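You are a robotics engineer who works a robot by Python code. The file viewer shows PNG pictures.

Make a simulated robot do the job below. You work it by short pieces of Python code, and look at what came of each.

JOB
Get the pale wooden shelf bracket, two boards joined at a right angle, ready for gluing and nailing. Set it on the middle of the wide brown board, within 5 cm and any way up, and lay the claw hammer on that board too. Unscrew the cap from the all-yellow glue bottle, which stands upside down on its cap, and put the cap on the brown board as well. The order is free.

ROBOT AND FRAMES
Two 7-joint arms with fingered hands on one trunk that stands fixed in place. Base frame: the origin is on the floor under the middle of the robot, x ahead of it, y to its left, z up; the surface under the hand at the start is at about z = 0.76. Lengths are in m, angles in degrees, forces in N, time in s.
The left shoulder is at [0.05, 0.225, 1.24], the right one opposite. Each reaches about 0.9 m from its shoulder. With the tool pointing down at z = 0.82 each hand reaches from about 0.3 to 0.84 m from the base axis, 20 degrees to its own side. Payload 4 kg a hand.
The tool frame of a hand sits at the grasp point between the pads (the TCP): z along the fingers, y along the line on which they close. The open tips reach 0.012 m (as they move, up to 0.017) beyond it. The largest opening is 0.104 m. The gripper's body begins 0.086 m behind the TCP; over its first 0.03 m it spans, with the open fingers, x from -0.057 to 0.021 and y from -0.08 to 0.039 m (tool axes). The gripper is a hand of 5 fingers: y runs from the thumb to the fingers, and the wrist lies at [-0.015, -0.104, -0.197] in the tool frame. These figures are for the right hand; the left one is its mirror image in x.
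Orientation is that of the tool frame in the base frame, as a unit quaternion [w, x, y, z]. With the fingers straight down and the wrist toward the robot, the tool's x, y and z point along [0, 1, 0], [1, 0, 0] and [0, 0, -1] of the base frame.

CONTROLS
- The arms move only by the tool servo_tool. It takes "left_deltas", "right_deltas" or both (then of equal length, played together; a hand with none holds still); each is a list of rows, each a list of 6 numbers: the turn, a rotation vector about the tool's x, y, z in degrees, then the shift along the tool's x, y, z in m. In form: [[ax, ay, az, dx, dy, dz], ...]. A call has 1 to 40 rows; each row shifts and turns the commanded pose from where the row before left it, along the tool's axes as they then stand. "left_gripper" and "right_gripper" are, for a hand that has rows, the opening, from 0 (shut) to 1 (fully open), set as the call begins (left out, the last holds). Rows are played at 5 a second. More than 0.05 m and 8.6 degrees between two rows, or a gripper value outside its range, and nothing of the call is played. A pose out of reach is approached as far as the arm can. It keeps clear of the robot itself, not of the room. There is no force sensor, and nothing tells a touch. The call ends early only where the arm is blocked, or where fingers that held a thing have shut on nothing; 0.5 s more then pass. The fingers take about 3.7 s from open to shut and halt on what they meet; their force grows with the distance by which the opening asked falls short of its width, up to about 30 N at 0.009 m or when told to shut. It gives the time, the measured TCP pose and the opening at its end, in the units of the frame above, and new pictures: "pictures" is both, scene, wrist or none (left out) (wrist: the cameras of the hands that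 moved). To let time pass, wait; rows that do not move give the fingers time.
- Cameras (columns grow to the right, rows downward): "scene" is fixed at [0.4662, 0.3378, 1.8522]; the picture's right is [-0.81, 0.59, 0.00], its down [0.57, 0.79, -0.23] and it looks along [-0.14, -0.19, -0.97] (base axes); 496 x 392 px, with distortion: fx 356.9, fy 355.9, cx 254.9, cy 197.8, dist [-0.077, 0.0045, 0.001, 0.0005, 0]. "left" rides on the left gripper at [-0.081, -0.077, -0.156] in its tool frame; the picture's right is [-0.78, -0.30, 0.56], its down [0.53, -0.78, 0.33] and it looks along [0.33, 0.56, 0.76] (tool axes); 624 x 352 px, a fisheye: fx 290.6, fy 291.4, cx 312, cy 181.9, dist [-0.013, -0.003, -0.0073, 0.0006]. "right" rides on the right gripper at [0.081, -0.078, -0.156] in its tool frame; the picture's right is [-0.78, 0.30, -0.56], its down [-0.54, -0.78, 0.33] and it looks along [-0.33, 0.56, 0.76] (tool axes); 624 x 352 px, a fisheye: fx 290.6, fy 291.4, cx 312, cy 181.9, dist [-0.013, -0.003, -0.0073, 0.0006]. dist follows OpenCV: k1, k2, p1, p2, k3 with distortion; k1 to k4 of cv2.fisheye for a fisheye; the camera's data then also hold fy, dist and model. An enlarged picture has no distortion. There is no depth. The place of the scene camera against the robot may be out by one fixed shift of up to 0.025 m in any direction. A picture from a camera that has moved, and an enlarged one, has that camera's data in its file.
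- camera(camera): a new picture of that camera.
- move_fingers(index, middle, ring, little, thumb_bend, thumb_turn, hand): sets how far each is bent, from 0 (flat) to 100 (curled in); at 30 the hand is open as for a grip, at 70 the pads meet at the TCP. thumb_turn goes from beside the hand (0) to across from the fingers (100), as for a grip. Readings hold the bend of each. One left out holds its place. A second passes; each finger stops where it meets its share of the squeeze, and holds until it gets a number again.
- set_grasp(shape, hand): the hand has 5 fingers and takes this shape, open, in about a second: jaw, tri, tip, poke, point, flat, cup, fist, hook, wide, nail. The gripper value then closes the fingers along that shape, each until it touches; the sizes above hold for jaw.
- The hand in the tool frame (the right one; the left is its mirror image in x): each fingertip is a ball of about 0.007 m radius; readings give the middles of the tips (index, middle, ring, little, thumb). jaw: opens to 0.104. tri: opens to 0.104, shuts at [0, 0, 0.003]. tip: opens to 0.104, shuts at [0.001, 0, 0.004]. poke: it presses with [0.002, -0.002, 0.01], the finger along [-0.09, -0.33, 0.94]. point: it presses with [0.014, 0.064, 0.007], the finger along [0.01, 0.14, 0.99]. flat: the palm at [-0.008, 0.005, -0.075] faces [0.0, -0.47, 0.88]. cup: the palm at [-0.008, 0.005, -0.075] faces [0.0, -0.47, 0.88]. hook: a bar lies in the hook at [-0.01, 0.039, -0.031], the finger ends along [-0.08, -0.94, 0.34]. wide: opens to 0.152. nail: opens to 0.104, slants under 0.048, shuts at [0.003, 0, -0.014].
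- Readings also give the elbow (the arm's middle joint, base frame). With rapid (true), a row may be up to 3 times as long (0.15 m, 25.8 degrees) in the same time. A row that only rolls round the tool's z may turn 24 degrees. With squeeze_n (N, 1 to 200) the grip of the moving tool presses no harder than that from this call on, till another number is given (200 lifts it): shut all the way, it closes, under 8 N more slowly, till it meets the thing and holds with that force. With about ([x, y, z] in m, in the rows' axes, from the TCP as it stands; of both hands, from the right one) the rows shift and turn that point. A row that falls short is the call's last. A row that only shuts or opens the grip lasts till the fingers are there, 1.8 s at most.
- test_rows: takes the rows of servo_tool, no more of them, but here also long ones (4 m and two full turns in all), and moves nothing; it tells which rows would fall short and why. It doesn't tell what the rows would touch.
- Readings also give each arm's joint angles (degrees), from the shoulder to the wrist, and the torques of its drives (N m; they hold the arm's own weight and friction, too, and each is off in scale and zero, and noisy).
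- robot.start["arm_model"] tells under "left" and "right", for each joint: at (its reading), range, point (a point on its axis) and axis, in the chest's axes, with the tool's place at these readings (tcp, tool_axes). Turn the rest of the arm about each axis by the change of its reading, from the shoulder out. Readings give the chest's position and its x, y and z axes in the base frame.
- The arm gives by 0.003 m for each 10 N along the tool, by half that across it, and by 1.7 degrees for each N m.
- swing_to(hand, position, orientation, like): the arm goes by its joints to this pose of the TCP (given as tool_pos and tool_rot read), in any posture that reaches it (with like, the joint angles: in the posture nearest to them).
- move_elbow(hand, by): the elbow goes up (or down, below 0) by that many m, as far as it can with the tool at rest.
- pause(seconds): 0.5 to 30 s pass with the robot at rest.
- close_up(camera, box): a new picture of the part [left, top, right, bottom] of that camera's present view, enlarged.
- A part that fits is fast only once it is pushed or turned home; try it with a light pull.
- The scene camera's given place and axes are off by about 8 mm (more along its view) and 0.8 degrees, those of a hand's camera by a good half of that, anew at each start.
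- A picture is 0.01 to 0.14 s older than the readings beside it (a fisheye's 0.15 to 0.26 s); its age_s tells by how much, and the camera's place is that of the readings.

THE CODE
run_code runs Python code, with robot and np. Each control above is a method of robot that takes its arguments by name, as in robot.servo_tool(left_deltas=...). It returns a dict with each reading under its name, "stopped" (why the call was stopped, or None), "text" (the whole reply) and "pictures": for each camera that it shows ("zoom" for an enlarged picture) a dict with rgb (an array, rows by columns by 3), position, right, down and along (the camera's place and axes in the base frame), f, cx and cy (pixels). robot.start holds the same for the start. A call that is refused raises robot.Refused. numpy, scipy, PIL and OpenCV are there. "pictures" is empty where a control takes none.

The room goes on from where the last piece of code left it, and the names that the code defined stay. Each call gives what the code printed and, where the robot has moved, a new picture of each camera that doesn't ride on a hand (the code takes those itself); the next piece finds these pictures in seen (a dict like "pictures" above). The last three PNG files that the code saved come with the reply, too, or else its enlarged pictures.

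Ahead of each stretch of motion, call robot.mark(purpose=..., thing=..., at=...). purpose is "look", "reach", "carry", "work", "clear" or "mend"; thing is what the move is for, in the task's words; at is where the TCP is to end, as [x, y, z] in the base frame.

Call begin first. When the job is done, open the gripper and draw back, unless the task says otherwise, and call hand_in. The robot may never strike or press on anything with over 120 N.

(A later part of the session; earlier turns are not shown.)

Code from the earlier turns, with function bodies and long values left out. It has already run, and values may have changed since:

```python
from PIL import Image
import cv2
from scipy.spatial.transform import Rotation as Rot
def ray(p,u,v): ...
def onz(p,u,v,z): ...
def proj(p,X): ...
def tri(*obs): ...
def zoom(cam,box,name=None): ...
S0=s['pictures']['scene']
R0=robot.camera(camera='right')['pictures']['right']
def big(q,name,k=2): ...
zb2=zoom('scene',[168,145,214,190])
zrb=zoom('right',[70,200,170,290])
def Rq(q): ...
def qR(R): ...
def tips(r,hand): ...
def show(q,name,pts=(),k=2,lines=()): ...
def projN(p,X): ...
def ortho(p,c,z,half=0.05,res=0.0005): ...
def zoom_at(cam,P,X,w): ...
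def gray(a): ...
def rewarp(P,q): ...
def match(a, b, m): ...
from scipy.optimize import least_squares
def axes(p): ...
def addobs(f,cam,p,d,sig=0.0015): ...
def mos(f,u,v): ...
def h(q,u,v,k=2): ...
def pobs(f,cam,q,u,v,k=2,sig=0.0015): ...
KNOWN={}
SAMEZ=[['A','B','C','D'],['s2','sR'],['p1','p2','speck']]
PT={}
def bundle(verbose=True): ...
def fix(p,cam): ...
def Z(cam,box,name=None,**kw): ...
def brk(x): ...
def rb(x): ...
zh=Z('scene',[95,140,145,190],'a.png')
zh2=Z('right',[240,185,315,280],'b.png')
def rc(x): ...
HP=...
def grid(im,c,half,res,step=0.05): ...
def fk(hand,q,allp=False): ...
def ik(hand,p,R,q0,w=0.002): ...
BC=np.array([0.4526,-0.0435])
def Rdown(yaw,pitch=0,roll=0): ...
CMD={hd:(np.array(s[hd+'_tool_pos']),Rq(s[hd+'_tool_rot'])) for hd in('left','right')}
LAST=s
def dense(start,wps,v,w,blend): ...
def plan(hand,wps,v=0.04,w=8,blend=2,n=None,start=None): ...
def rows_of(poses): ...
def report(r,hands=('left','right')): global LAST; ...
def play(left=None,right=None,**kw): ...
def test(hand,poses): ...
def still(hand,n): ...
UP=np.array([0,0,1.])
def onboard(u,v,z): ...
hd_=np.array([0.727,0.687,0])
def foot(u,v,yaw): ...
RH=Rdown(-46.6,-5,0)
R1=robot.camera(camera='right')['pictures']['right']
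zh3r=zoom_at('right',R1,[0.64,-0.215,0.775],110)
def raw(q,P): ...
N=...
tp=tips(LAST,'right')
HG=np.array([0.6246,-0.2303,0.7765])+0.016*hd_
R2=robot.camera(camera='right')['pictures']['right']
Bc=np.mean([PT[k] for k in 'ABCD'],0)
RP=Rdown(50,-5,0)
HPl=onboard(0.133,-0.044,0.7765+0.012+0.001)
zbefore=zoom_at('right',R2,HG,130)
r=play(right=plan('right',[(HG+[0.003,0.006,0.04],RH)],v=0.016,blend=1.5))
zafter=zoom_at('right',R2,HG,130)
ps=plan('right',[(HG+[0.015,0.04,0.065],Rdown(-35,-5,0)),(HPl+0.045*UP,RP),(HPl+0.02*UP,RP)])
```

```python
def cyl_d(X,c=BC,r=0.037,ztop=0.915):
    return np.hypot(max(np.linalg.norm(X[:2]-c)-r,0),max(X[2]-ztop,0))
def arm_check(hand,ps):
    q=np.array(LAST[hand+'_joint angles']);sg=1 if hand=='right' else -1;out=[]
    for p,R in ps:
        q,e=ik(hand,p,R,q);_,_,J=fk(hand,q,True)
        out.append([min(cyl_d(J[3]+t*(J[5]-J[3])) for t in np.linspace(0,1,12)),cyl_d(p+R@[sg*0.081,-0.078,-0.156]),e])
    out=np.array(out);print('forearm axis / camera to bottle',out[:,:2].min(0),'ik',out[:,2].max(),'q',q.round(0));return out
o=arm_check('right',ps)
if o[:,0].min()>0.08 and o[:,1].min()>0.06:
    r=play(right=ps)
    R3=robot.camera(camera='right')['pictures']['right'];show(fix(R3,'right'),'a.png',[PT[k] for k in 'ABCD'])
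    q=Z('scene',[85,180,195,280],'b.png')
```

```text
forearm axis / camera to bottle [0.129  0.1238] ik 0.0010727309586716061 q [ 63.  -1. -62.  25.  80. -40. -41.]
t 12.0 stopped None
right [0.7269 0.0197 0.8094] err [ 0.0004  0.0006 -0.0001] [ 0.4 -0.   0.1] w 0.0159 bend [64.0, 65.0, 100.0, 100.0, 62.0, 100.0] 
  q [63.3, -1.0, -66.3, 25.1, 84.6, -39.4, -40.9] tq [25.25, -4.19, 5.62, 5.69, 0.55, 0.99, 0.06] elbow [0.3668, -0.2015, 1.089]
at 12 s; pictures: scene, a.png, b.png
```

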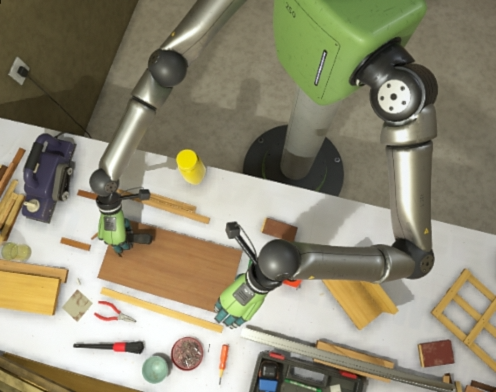

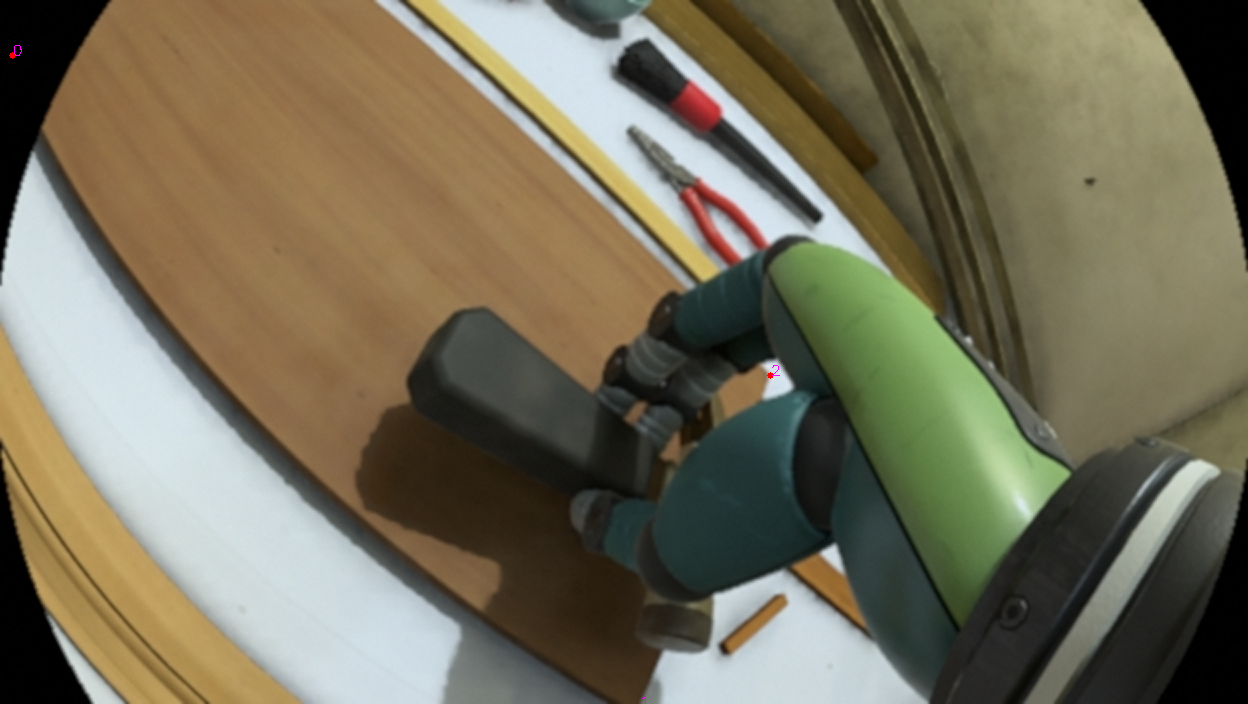

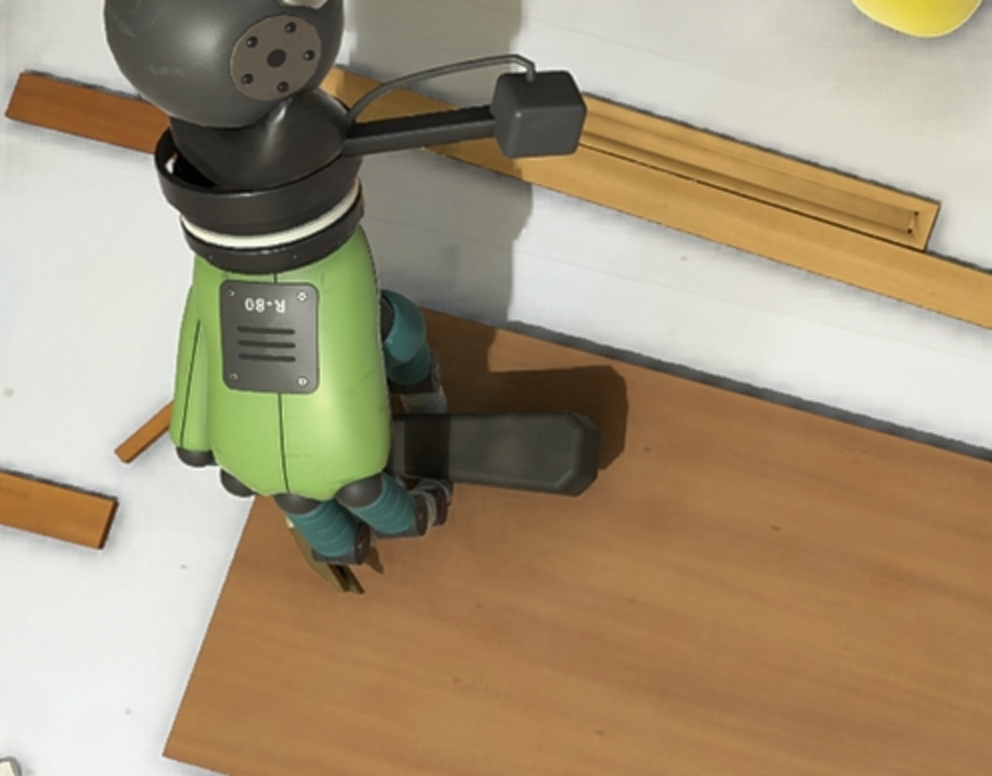

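```python
HPl[2]=0.7882
r=play(right=plan('right',[(HPl,RP)],v=0.011,blend=1))
Z('right',[190,110,420,340],'a.png')
robot.mark(purpose='clear',thing='claw hammer',at=(HPl+0.06*UP).tolist())
r=play(right=still('right',1),right_gripper=0.45);print(r['right_fingertips'])
Z('right',[190,110,420,340],'b.png')
```

```text
t 13.1 stopped None
right [0.7262 0.0205 0.788 ] err [-0.0003  0.0014 -0.0002] [ 0.1 -0.1  0.1] w 0.0158 bend [64.0, 65.0, 100.0, 100.0, 62.0, 100.0] 
  q [63.5, -6.5, -62.1, 13.1, 88.2, -38.2, -51.8] tq [24.11, -4.5, 4.41, 4.64, 0.59, 0.52, 0.04] elbow [0.3643, -0.1663, 1.0926]
t 14.5 stopped None
right [0.7263 0.0208 0.7871] err [-0.0002  0.0017 -0.0011] [ 0.2 -0.2 -0. ] w 0.0468 bend [52.0, 52.0, 96.0, 97.0, 51.0, 100.0] 
  q [63.7, -7.2, -61.5, 11.4, 88.8, -38.1, -53.3] tq [23.52, -4.29, 3.73, 4.68, 0.53, 0.37, 0.14] elbow [0.3614, -0.1631, 1.0958]
[[0.0082, 0.031, 0.0041], [-0.0095, 0.0309, 0.0039], [-0.0246, -0.0058, -0.0572], [-0.0357, -0.0075, -0.0625], [-0.0006, -0.0322, 0.003]]
at 15 s; pictures: scene, a.png, b.png
```

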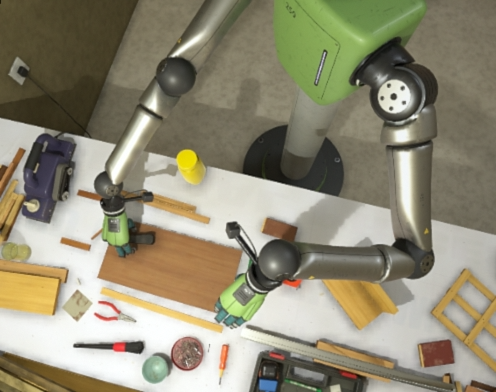

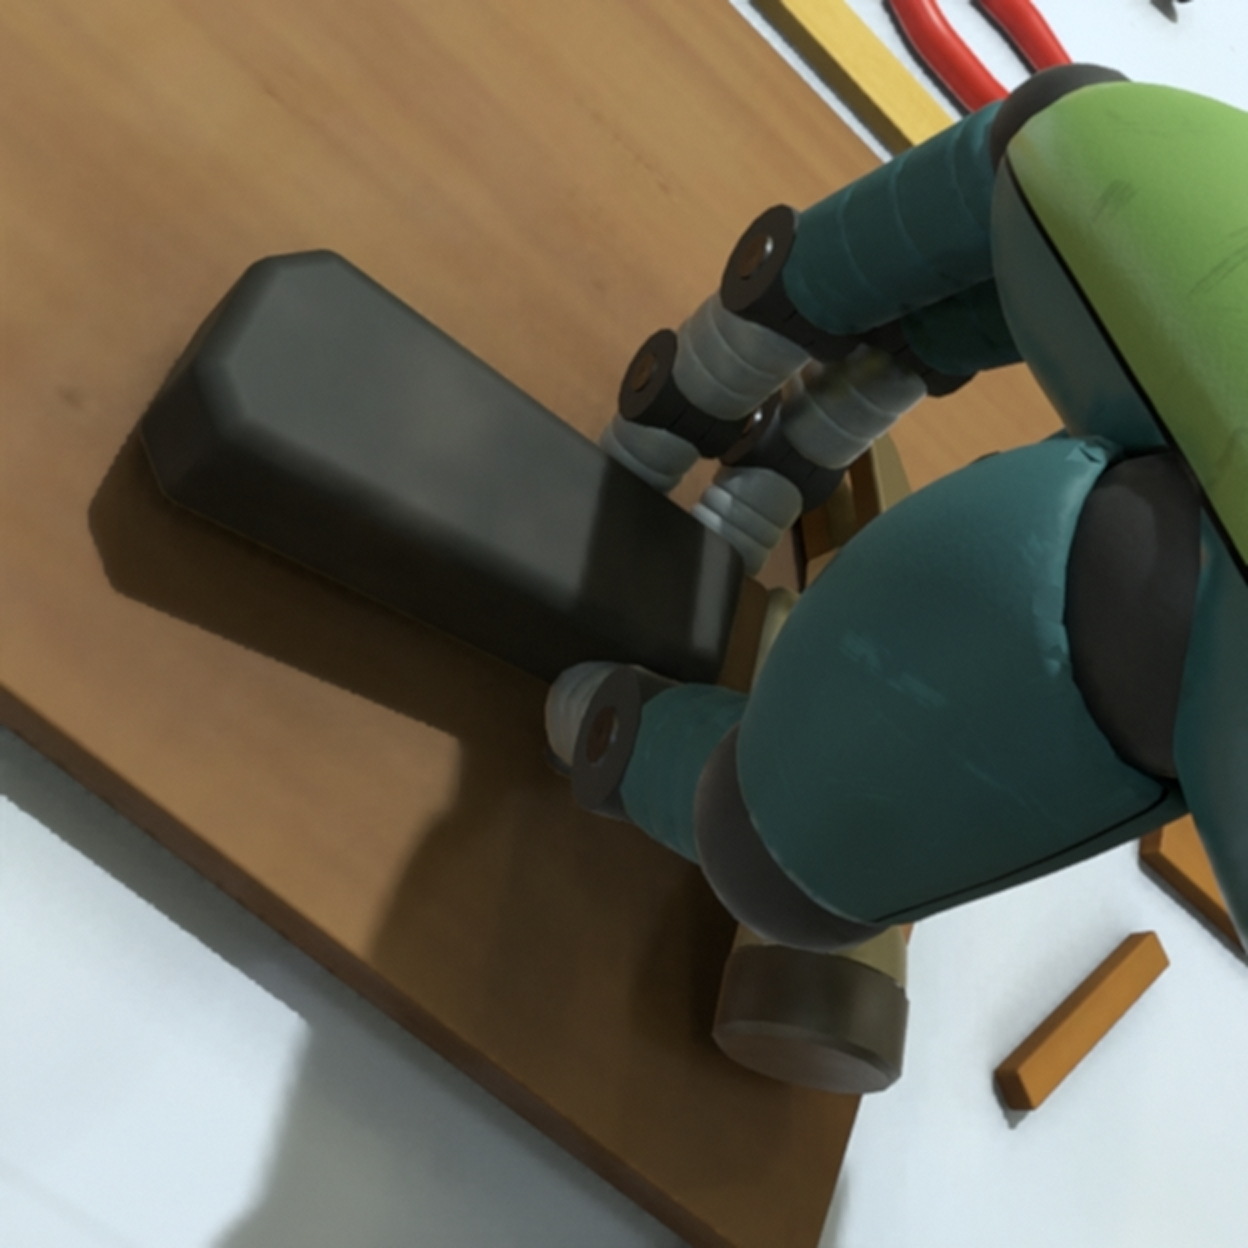

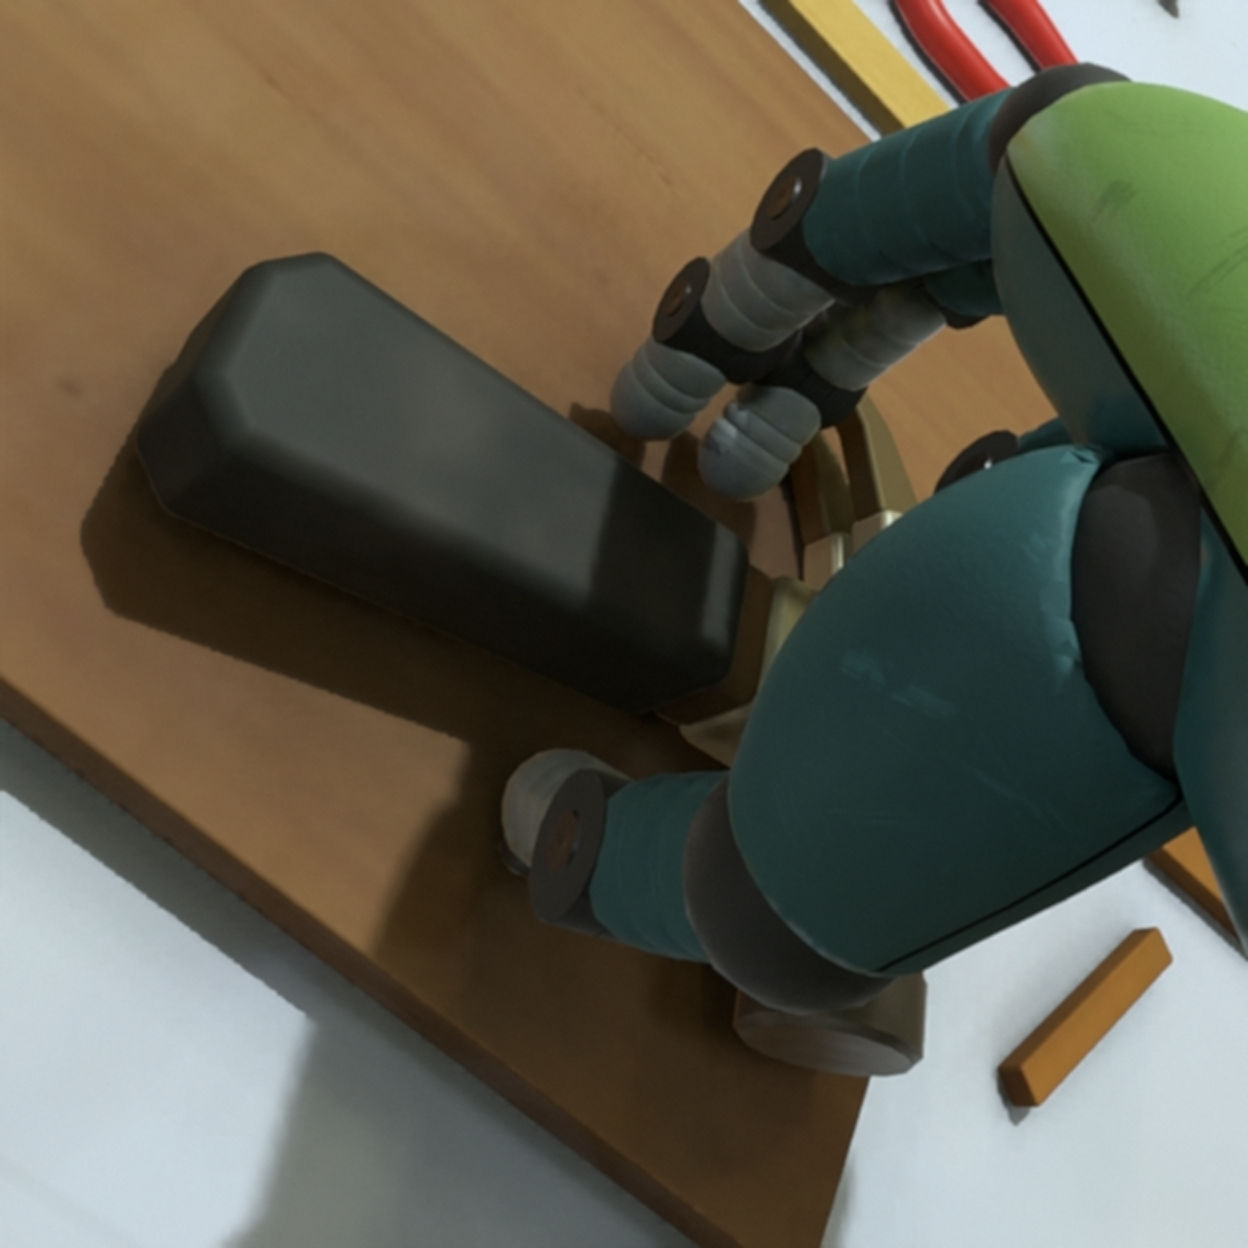

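```python
zb2f=fix(zb2,'scene');zrbf=fix(zrb,'right')
so=least_squares(rc,[0.45,-0.04,0.915,0.025]);print(so.x,abs(so.fun).max());BC=so.x[:2].copy()
def Rside(phi,tilt=0):
    a=np.radians(phi);t=np.radians(tilt);z=np.array([np.cos(a)*np.cos(t),np.sin(a)*np.cos(t),-np.sin(t)]);y=np.array([np.sin(a),-np.cos(a),0]);return np.array([np.cross(y,z),y,z]).T
for phi,tilt in((129,0),(129,15),(129,25),(39,15)):
    RS=Rside(phi,tilt);BG=np.array([*BC,0.83]);pre=BG-0.08*RS[:,2]
    ps=plan('right',[(HPl+[-0.003,-0.003,0.06],RP),(np.array([0.60,-0.10,0.87]),Rside(phi,45)),(pre,RS),(BG,RS)])
    print(phi,tilt,len(ps));arm_check('right',ps);test('right',ps)
```

```text
[ 0.453  -0.0429  0.9136  0.0287] 0.0008480916562692391
129 0 18
forearm axis / camera to bottle [0.1341 0.1245] ik 0.001142946160697188 q [ 26.  23. -42.  57. 133. -74. -23.]
every row is in reach
right fingertips at the last pose, as now bent (base frame): [[0.475, -0.02, 0.837], [0.474, -0.021, 0.82], [0.484, -0.091, 0.804], [0.487, -0.097, 0.793], [0.426, -0.061, 0.829]]
129 15 17
forearm axis / camera to bottle [0.1341 0.1187] ik 0.0011036813931340436 q [ 28.  29. -46.  70. 125. -63. -21.]
every row is in reach
right fingertips at the last pose, as now bent (base frame): [[0.473, -0.019, 0.836], [0.475, -0.023, 0.82], [0.487, -0.094, 0.82], [0.491, -0.102, 0.811], [0.426, -0.061, 0.829]]
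129 25 15
forearm axis / camera to bottle [0.1341 0.1094] ik 0.0011375017603237675 q [ 29.  33. -50.  77. 119. -56. -17.]
every row is in reach
right fingertips at the last pose, as now bent (base frame): [[0.473, -0.018, 0.835], [0.477, -0.024, 0.82], [0.488, -0.095, 0.831], [0.493, -0.104, 0.823], [0.427, -0.061, 0.828]]
39 15 25
forearm axis / camera to bottle [0.0923 0.106 ] ik 0.0011577690136020933 q [-25.  -7. -18. 106. -78. -15. 147.]
every row is in reach
right fingertips at the last pose, as now bent (base frame): [[0.477, -0.063, 0.836], [0.473, -0.065, 0.819], [0.402, -0.077, 0.82], [0.394, -0.081, 0.811], [0.435, -0.016, 0.828]]
at 15 s; pictures: scene
```

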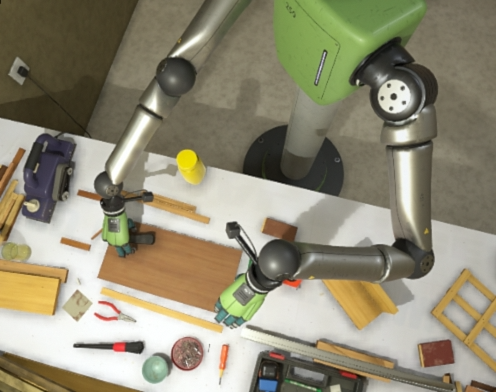

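```python
RS=Rside(129,12);BG=np.array([*BC,0.83]);pre=BG-0.095*RS[:,2]
r=play(right=plan('right',[(HPl+[-0.004,-0.003,0.045],RP)],v=0.025,blend=1))
robot.mark(purpose='reach',thing='all-yellow glue bottle',at=BG.tolist())
ps=plan('right',[(np.array([0.62,-0.07,0.87]),Rside(133,52)),(pre,RS)]);print(len(ps))
r=play(right=ps,right_gripper=1.0)
r=robot.set_grasp(shape='jaw',hand='right');report(r,['right'])
R4=robot.camera(camera='right')['pictures']['right'];show(fix(R4,'right'),'a.png',[[*BC,0.76],[*BC,0.9136]])
zb4r=zoom_at('right',R4,[*BC,0.84],115);zb4=fix(zb4r,'right');show(zb4,'b.png')
```

```text
t 15.5 stopped None
right [0.7216 0.0152 0.832 ] err [-0.0009 -0.0009 -0.0012] [ 0.1 -0.  -0. ] w 0.047 bend [52.0, 52.0, 95.0, 96.0, 51.0, 100.0] 
  q [66.0, 5.0, -76.9, 36.0, 87.8, -38.2, -30.9] tq [23.02, -4.02, 7.08, 3.48, 0.5, 0.59, 0.06] elbow [0.3695, -0.2374, 1.1021]
13
t 18.4 stopped None
right [ 0.5106 -0.1142  0.8493] err [-0.0009  0.0009 -0.0005] [ 0.2 -0.1 -0.1] w 0.0968 bend [31.0, 30.0, 95.0, 96.0, 34.0, 97.0] 
  q [38.3, 29.8, -50.2, 51.2, 135.9, -75.9, -26.4] tq [16.92, 2.65, 6.96, 5.24, 1.1, -0.42, 0.07] elbow [0.2517, -0.387, 1.0011]
t 19.3 stopped None
right [ 0.5103 -0.1143  0.8492] err [-0.0012  0.0008 -0.0006] [ 0.2 -0.1 -0.1] w 0.0968 bend [32.0, 30.0, 35.0, 41.0, 34.0, 97.0] 
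  q [38.3, 29.8, -50.2, 51.3, 135.9, -75.9, -26.4] tq [17.42, 1.65, 7.16, 4.74, 1.21, -0.34, -0.02] elbow [0.2551, -0.3844, 1.0051]
at 20 s; pictures: scene, a.png, b.png
```

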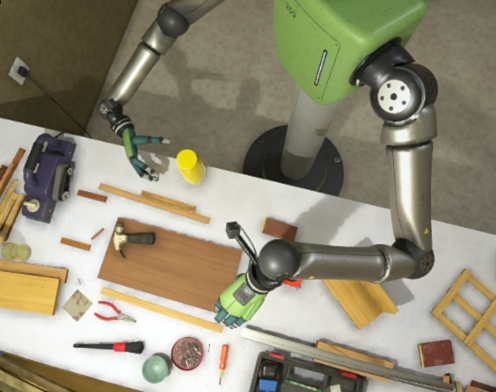

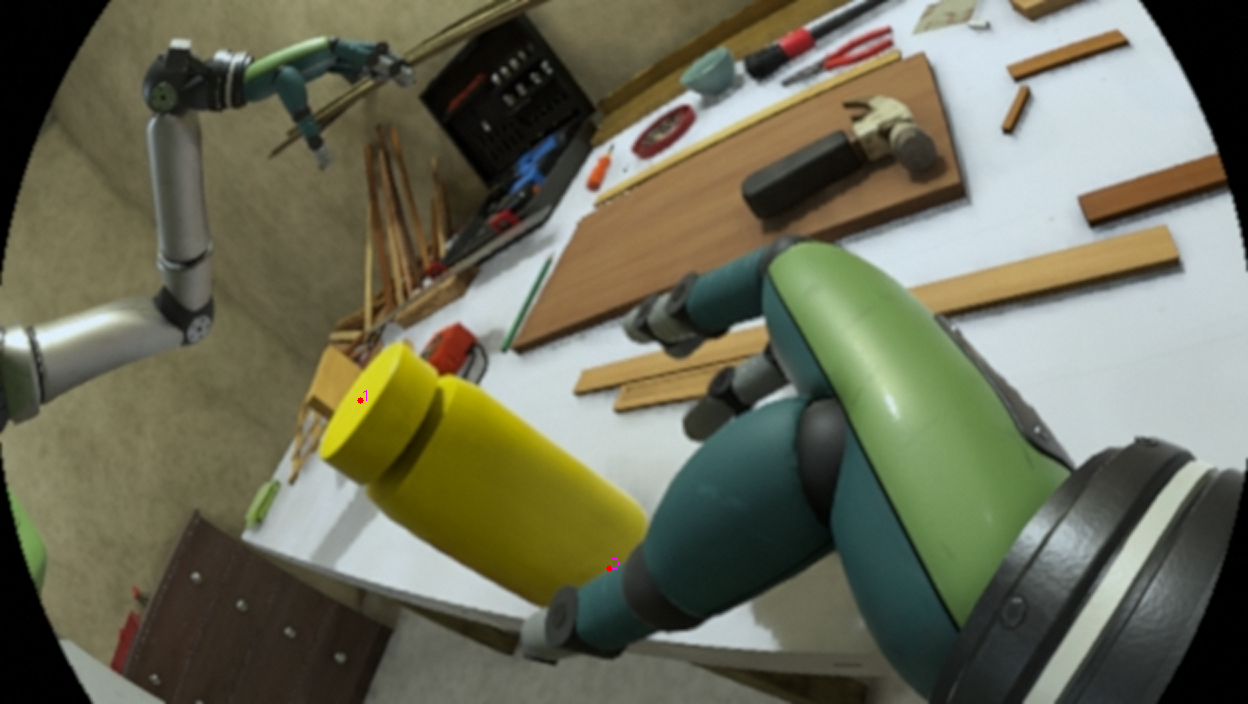

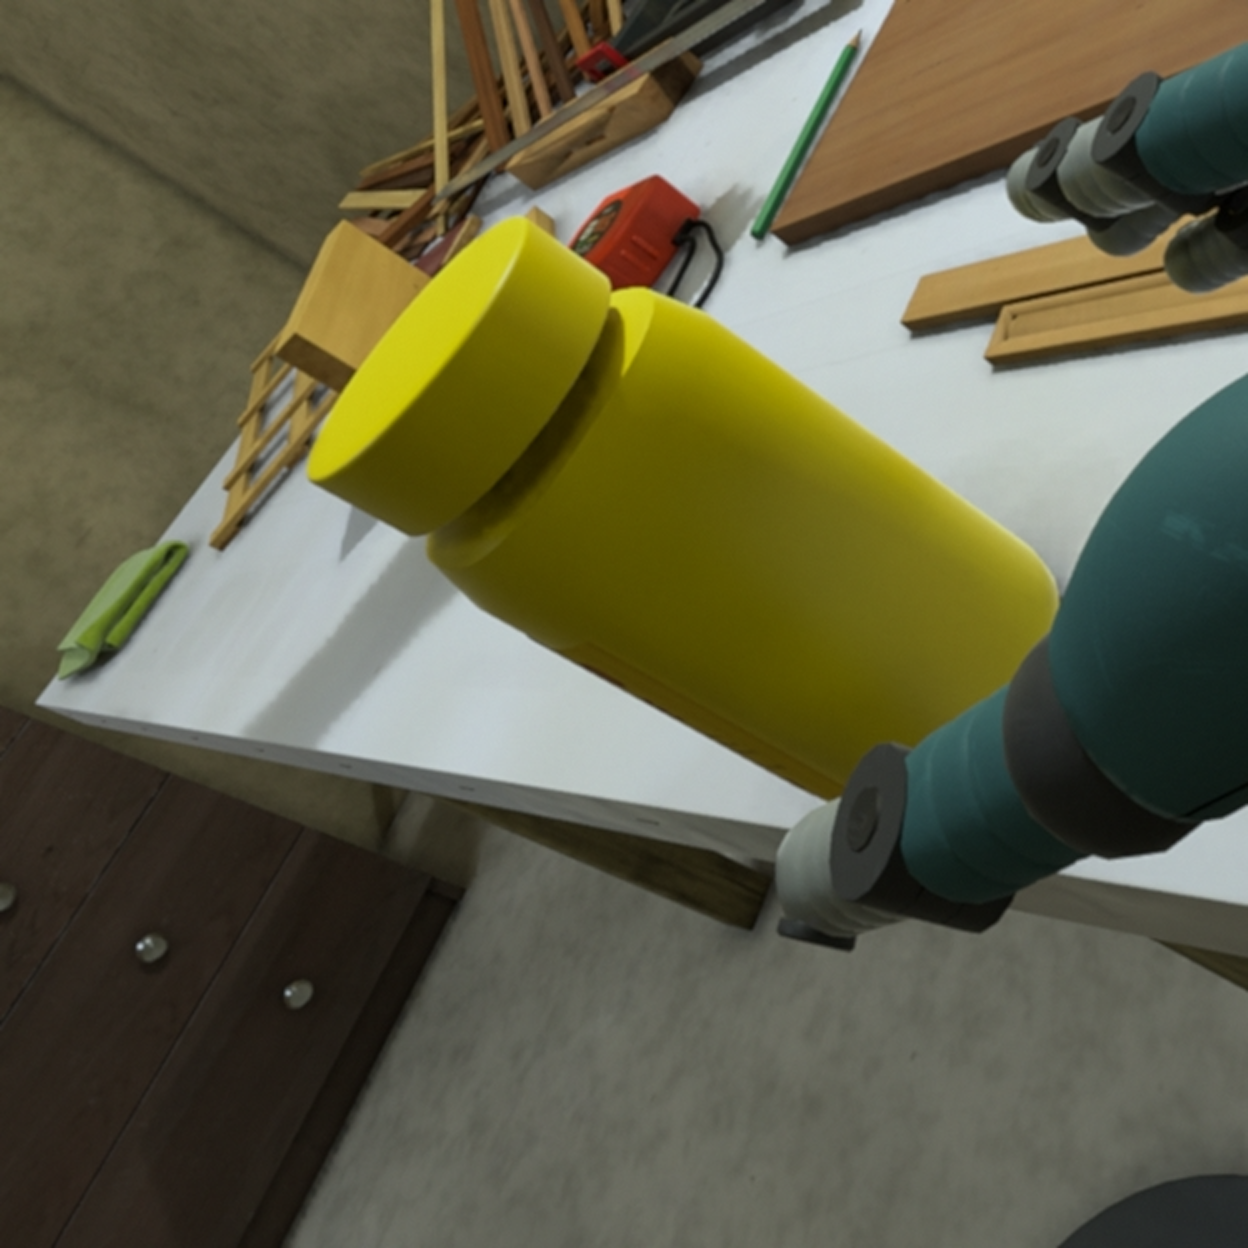

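```python
pobs('A','right',zb4r,772,229,sig=0.003);pobs('s2','right',zb4r,921,277,sig=0.003);pobs('B','right',R4,961,182,sig=0.005);pobs('C','right',R4,922,54,sig=0.005);pobs('D','right',R4,580,218,sig=0.006);pobs('sR','right',R4,1165,226,sig=0.005)
bundle(False);print({k:PT[k] for k in('A','B','C','D','hspeck')})
zb2f=fix(zb2,'scene');zrbf=fix(zrb,'right');zb4=fix(zb4r,'right')
e3=[(522,218),(312,482),(452,352),(390,325),(500,275),(380,435)]
def rc2(x): return rc(x)+[0.4*(np.linalg.norm(onz(*h(zb4,*uv),x[2])[:2]-x[:2])-x[3]) for uv in e3]
so=least_squares(rc2,[0.45,-0.04,0.915,0.025]);print(so.x,so.fun);BC=so.x[:2].copy();ZCAP=so.x[2]
def side(q,c,z0=0.74,z1=0.94,hw=0.06,res=0.0002):
    d=np.array([*c,0])-q['position'];d[2]=0;d/=np.linalg.norm(d);e=np.array([d[1],-d[0],0])
    U,V=np.meshgrid(np.arange(-hw,hw,res),np.arange(z1,z0,-res))
    X=np.array([*c,0])+U[...,None]*e+V[...,None]*UP;uv=projN(q,X).astype(np.float32)
    im=cv2.remap(q['rgb'],uv[...,0],uv[...,1],cv2.INTER_CUBIC)
    for z in np.arange(z0,z1,0.01):
        v=int(round((z1-z)/res));cv2.line(im,(0,v),(im.shape[1],v),(0,120,255),1);cv2.putText(im,'%.2f'%z,(2,v-2),0,0.45,(255,0,0),1)
    for x in np.arange(-hw,hw,0.01):
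        u=int(round((x+hw)/res));cv2.line(im,(u,0),(u,im.shape[0]),(255,0,0) if abs(x)<1e-6 else (0,120,255),1)
    print('view dir',np.degrees(np.arctan2(d[1],d[0])));return im
Image.fromarray(side(zb4,BC)).save('a.png')
q=Z('right',[270,215,345,300],'b.png')
q=Z('scene',[95,205,185,275]);Image.fromarray(grid(ortho(q,[0.74,0.03],0.78,0.14,0.0004),[0.74,0.03],0.14,0.0004,0.05)).save('c.png')
```

```text
scene [-0.0205  0.0083 -0.0145] [-0.6101 -0.0722  0.1114] sd [0.0037 0.0041 0.0029] [0.2174 0.2032 0.1137]
left [-0.0013  0.005  -0.0017] [0.4367 0.182  0.1651] sd [0.0013 0.0013 0.0013] [0.1801 0.1785 0.1087]
right [0.002  0.0014 0.0042] [-0.2707 -0.1807 -0.3621] sd [0.0009 0.0008 0.0007] [0.0942 0.1119 0.0979]
rms 0.582072236646263 [('speck', 'scene', np.float64(3.7)), ('speck', 'left', np.float64(2.1)), ('speck', 'right', np.float64(2.1))]
{'A': array([0.4754, 0.2456, 0.7742]), 'B': array([ 0.7284, -0.0688,  0.7737]), 'C': array([0.8794, 0.0532, 0.774 ]), 'D': array([0.6264, 0.3681, 0.7741]), 'hspeck': array([ 0.6146, -0.1529,  0.7621])}
[ 0.4533 -0.0428  0.914   0.0287] [-0.0002  0.0001 -0.0003 -0.0001 -0.0003 -0.0009  0.0002 -0.0003 -0.
  0.0002 -0.0004  0.0001  0.0003 -0.      0.0004  0.0005 -0.0001  0.0003
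  0.0005  0.0005 -0.0007  0.0008]
view dir 110.19685989772117
at 22 s; pictures: a.png, b.png, c.png
```

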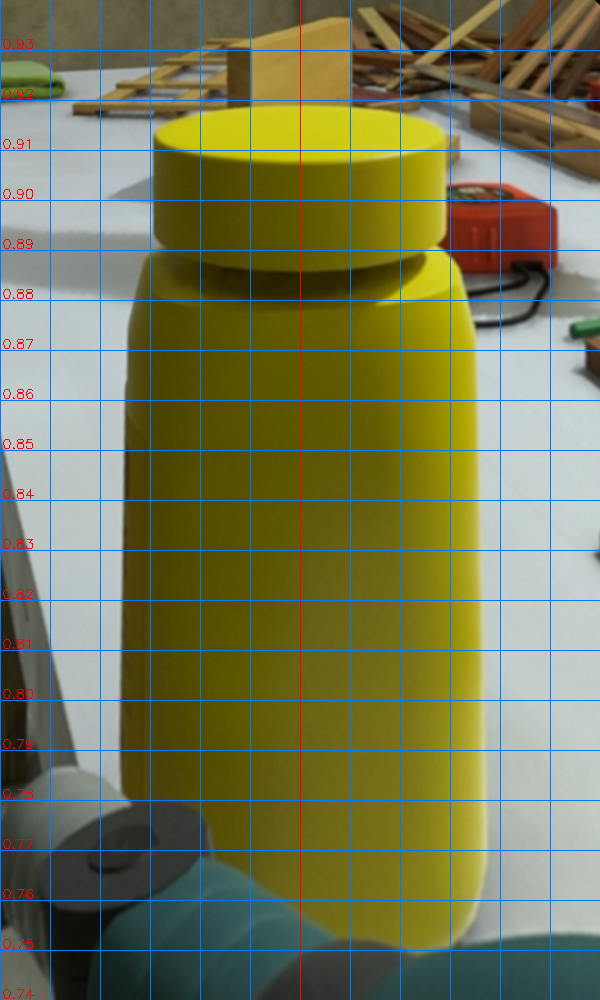

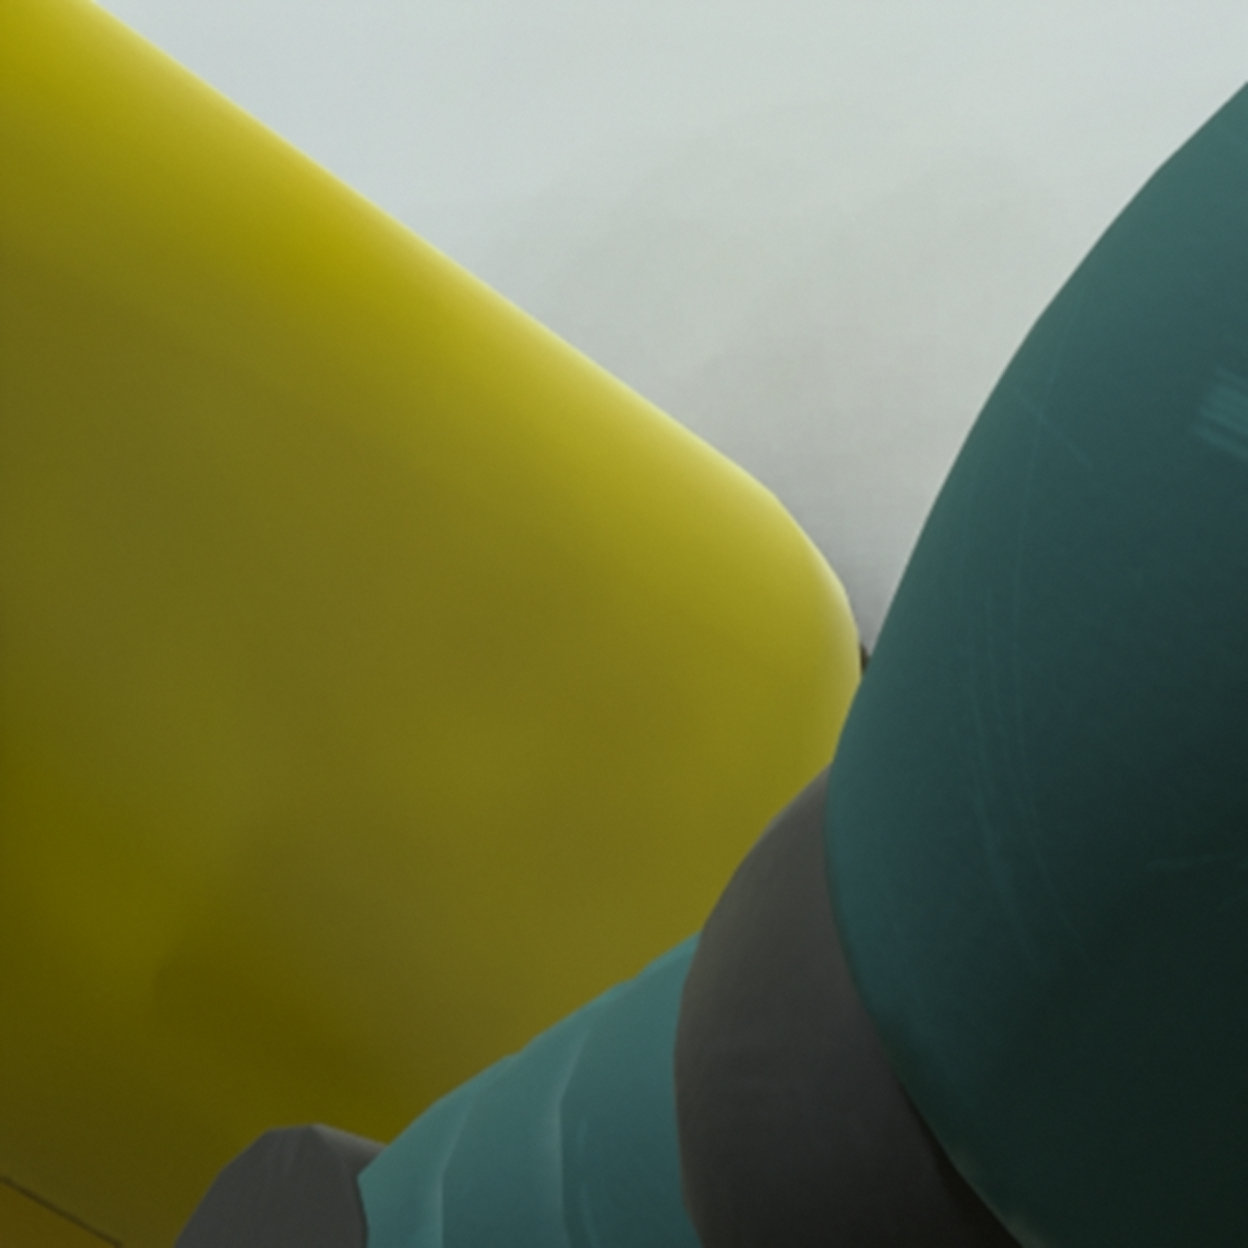

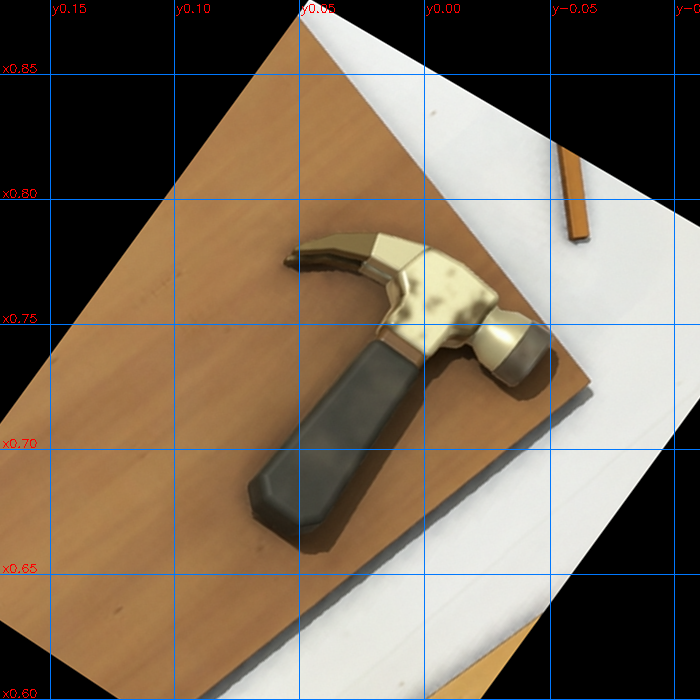

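```python
CG=np.array([*BC,0.9065]);BG=np.array([*BC,0.836])+0.0*RS[:,2]
def turn(hand,deg,step=20,dz=0,start=None):
    p,R=start or CMD[hand];n=int(np.ceil(abs(deg)/step))+1
    wts=np.ones(n);wts[0]=wts[-1]=0.5;c=np.concatenate([[0],np.cumsum(wts)])/wts.sum()
    return [(p+UP*dz*t,Rot.from_rotvec(UP*np.radians(deg*t)).as_matrix()@R) for t in c]
for y0,y1 in((-130,30),(-150,40),(-170,50)):
    L=[CMD['left'],(CG+0.07*UP,Rdown(y0)),(CG,Rdown(y0))];L+=turn('left',y1-y0,20,start=L[-1])[1:]
    Rr=[CMD['right']]+[(BG,RS)]*(len(L)-1)
    print(y0,y1,len(L),robot.test_rows(left_deltas=rows_of(L),right_deltas=rows_of(Rr))['text'])
q=np.array(LAST['left_joint angles'])
for y in (-45,-90,-130,-150,-170,-130,-90,-45,0,20,40):
    q,e=ik('left',CG,Rdown(y),q);print(y,q.round(0),round(e,3),fk('left',q,True)[2][3])
```

```text
-130 30 12 every row is in reach
left fingertips at the last pose, as now bent (base frame): [[0.507, -0.02, 0.904], [0.499, -0.005, 0.903], [0.491, 0.01, 0.907], [0.481, 0.022, 0.926], [0.402, -0.073, 0.905]]
right fingertips at the last pose, as now bent (base frame): [[0.494, -0.004, 0.84], [0.498, -0.005, 0.824], [0.504, -0.01, 0.808], [0.515, -0.028, 0.797], [0.407, -0.079, 0.835]]
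-150 40 14 every row is in reach
left fingertips at the last pose, as now bent (base frame): [[0.502, -0.011, 0.904], [0.491, 0.003, 0.903], [0.481, 0.016, 0.907], [0.469, 0.026, 0.926], [0.408, -0.082, 0.905]]
right fingertips at the last pose, as now bent (base frame): [[0.494, -0.004, 0.84], [0.498, -0.005, 0.824], [0.504, -0.01, 0.808], [0.515, -0.028, 0.797], [0.407, -0.079, 0.835]]
-170 50 15 every row is in reach
left fingertips at the last pose, as now bent (base frame): [[0.495, -0.003, 0.904], [0.483, 0.009, 0.903], [0.47, 0.02, 0.907], [0.457, 0.028, 0.926], [0.415, -0.089, 0.905]]
right fingertips at the last pose, as now bent (base frame): [[0.494, -0.004, 0.84], [0.498, -0.005, 0.824], [0.504, -0.01, 0.808], [0.515, -0.028, 0.797], [0.407, -0.079, 0.835]]
-45 [ 39.  19. -57. 113.  32. -80.  22.] 0.0 [0.2671 0.3237 0.9829]
-90 [ 43.  18. -52. 100.  65. -79. -31.] 0.001 [0.2881 0.3188 1.0003]
-130 [ 50.  10. -54.  82.  82. -95. -71.] 0.001 [0.3241 0.273  1.0269]
-150 [  55.    6.  -57.   74.   85. -104.  -88.] 0.0 [0.341 0.245 1.046]
-170 [  59.    2.  -62.   67.   86. -113. -106.] 0.0 [0.3534 0.2169 1.0653]
-130 [ 49.  10. -52.  82.  80. -97. -71.] 0.001 [0.3207 0.2683 1.0216]
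-90 [ 38.  13. -44. 100.  60. -85. -34.] 0.001 [0.2699 0.2928 0.9753]
-45 [ 25.   8. -41. 113.  22. -88.   6.] 0.001 [0.2112 0.2588 0.9301]
0 [  20.   -3.  -46.  112.  -14. -102.   41.] 0.001 [0.1839 0.1898 0.9174]
20 [  20.   -9.  -46.  107.  -27. -110.   54.] 0.0 [0.1806 0.1537 0.9221]
40 [  17.  -20.  -41.   99.  -44. -113.   62.] 0.0 [0.1565 0.0939 0.9323]
at 25 s; pictures: scene
```

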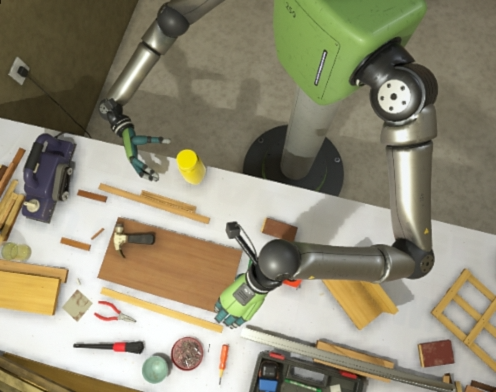

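```python
robot.mark(purpose='reach',thing='all-yellow glue bottle',at=BG.tolist())
r=play(right=plan('right',[(BG,RS)],v=0.028,blend=1.6),right_gripper=1.0);print(r['right_fingertips'])
q=Z('scene',[150,125,225,200]);Image.fromarray(grid(ortho(q,BC,0.836,0.1,0.00025),BC,0.1,0.00025,0.02)).save('a.png')
R5=robot.camera(camera='right')['pictures']['right'];show(fix(R5,'right'),'b.png',[[*BC,0.762],[*BC,ZCAP]])
```

```text
t 26.0 stopped None
right [ 0.4532 -0.0438  0.8364] err [-0.0001 -0.001   0.0004] [ 0.2 -0.1 -0.1] w 0.0968 bend [31.0, 30.0, 30.0, 31.0, 34.0, 97.0] 
  q [30.3, 31.1, -52.5, 68.4, 134.0, -62.0, -23.2] tq [15.05, 1.44, 7.75, 5.7, 1.1, -0.34, -0.01] elbow [0.2161, -0.3939, 0.9821]
[[0.0057, 0.0575, 0.0026], [-0.0108, 0.0595, 0.0038], [-0.0278, 0.0597, -0.0003], [-0.043, 0.0572, -0.0187], [-0.0003, -0.0592, 0.0016]]
at 27 s; pictures: scene, a.png, b.png
```

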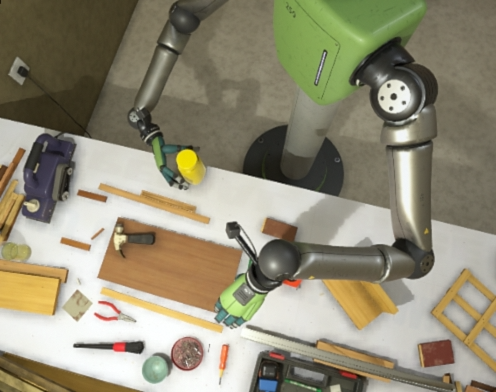

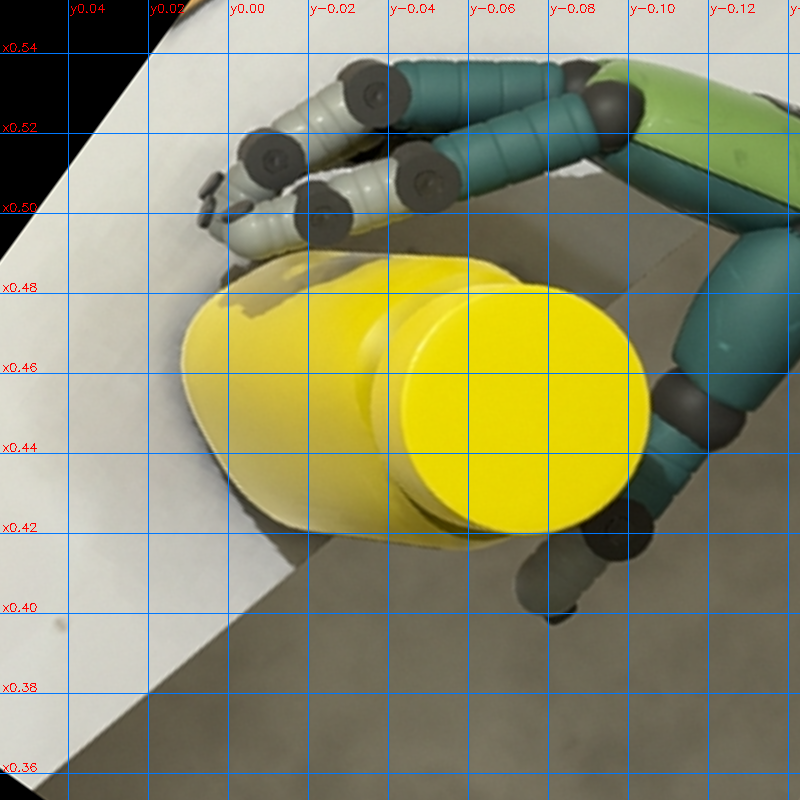

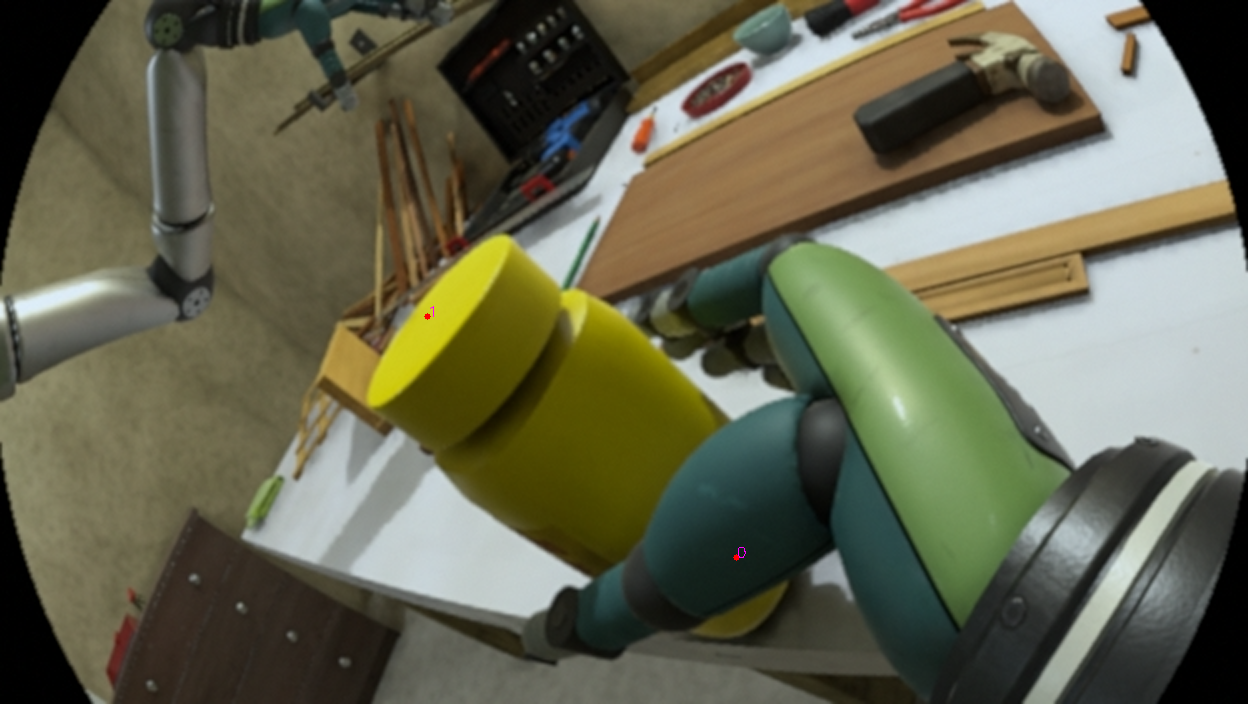

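```python
robot.mark(purpose='reach',thing='cap of the glue bottle',at=CG.tolist())
r=robot.set_grasp(shape='tri',hand='left')
Y0=-150
psL=plan('left',[(CG+[0.005,0.03,0.085],Rdown(-125)),(CG+0.04*UP,Rdown(Y0))],w=8.3);print(len(psL))
r=play(left=psL,right=still('right',len(psL)-1),left_gripper=0.8,right_gripper=0.0);print(r['right_fingertips'],r['left_fingertips'])
R6=robot.camera(camera='right')['pictures']['right'];L6=robot.camera(camera='left')['pictures']['left']
zr6r=zoom_at('right',R6,[*BC,0.89],125);zr6=fix(zr6r,'right');zl6r=zoom_at('left',L6,[*BC,0.914],80);zl6=fix(zl6r,'left')
def circ(c,z,r=0.0287): return [np.array([c[0]+r*np.cos(a),c[1]+r*np.sin(a),z]) for a in np.linspace(0,2*np.pi,49)]
show(zr6,'a.png',tips(r,'left')[[0,1,4]],lines=[circ(BC,ZCAP)]);show(zl6,'b.png',tips(r,'left')[[0,1,4]],lines=[circ(BC,ZCAP)])
```

```text
23
t 32.4 stopped None
left [ 0.4533 -0.0432  0.9461] err [ 0.     -0.0004 -0.0004] [ 0.4 -0.1 -0. ] w 0.083 bend [38.0, 38.0, 95.0, 96.0, 39.0, 98.0] 
  q [65.0, 9.8, -68.1, 76.1, 98.9, -98.2, -84.8] tq [14.08, -1.33, 7.28, 2.95, 1.05, 0.06, 0.02] elbow [0.3691, 0.2647, 1.0996]
right [ 0.4537 -0.0442  0.8369] err [ 0.0004 -0.0014  0.0009] [ 0.3 -0.1 -0.2] w 0.0644 bend [38.0, 45.0, 44.0, 45.0, 51.0, 99.0] 
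  q [30.3, 31.1, -52.4, 68.3, 134.0, -62.1, -23.3] tq [14.24, 1.44, 7.41, 5.52, 0.87, -0.29, -0.03] elbow [0.2161, -0.3939, 0.9821]
[[0.0052, 0.0442, 0.007], [-0.0104, 0.0404, 0.0043], [-0.0271, 0.0425, -0.0002], [-0.0431, 0.0425, -0.0132], [-0.0007, -0.0382, 0.0032]] [[-0.0084, 0.0488, 0.0048], [0.0093, 0.0485, 0.0044], [0.0252, -0.0069, -0.055], [0.0351, -0.0076, -0.062], [-0.0001, -0.0495, 0.0025]]
at 32 s; pictures: scene, a.png, b.png
```

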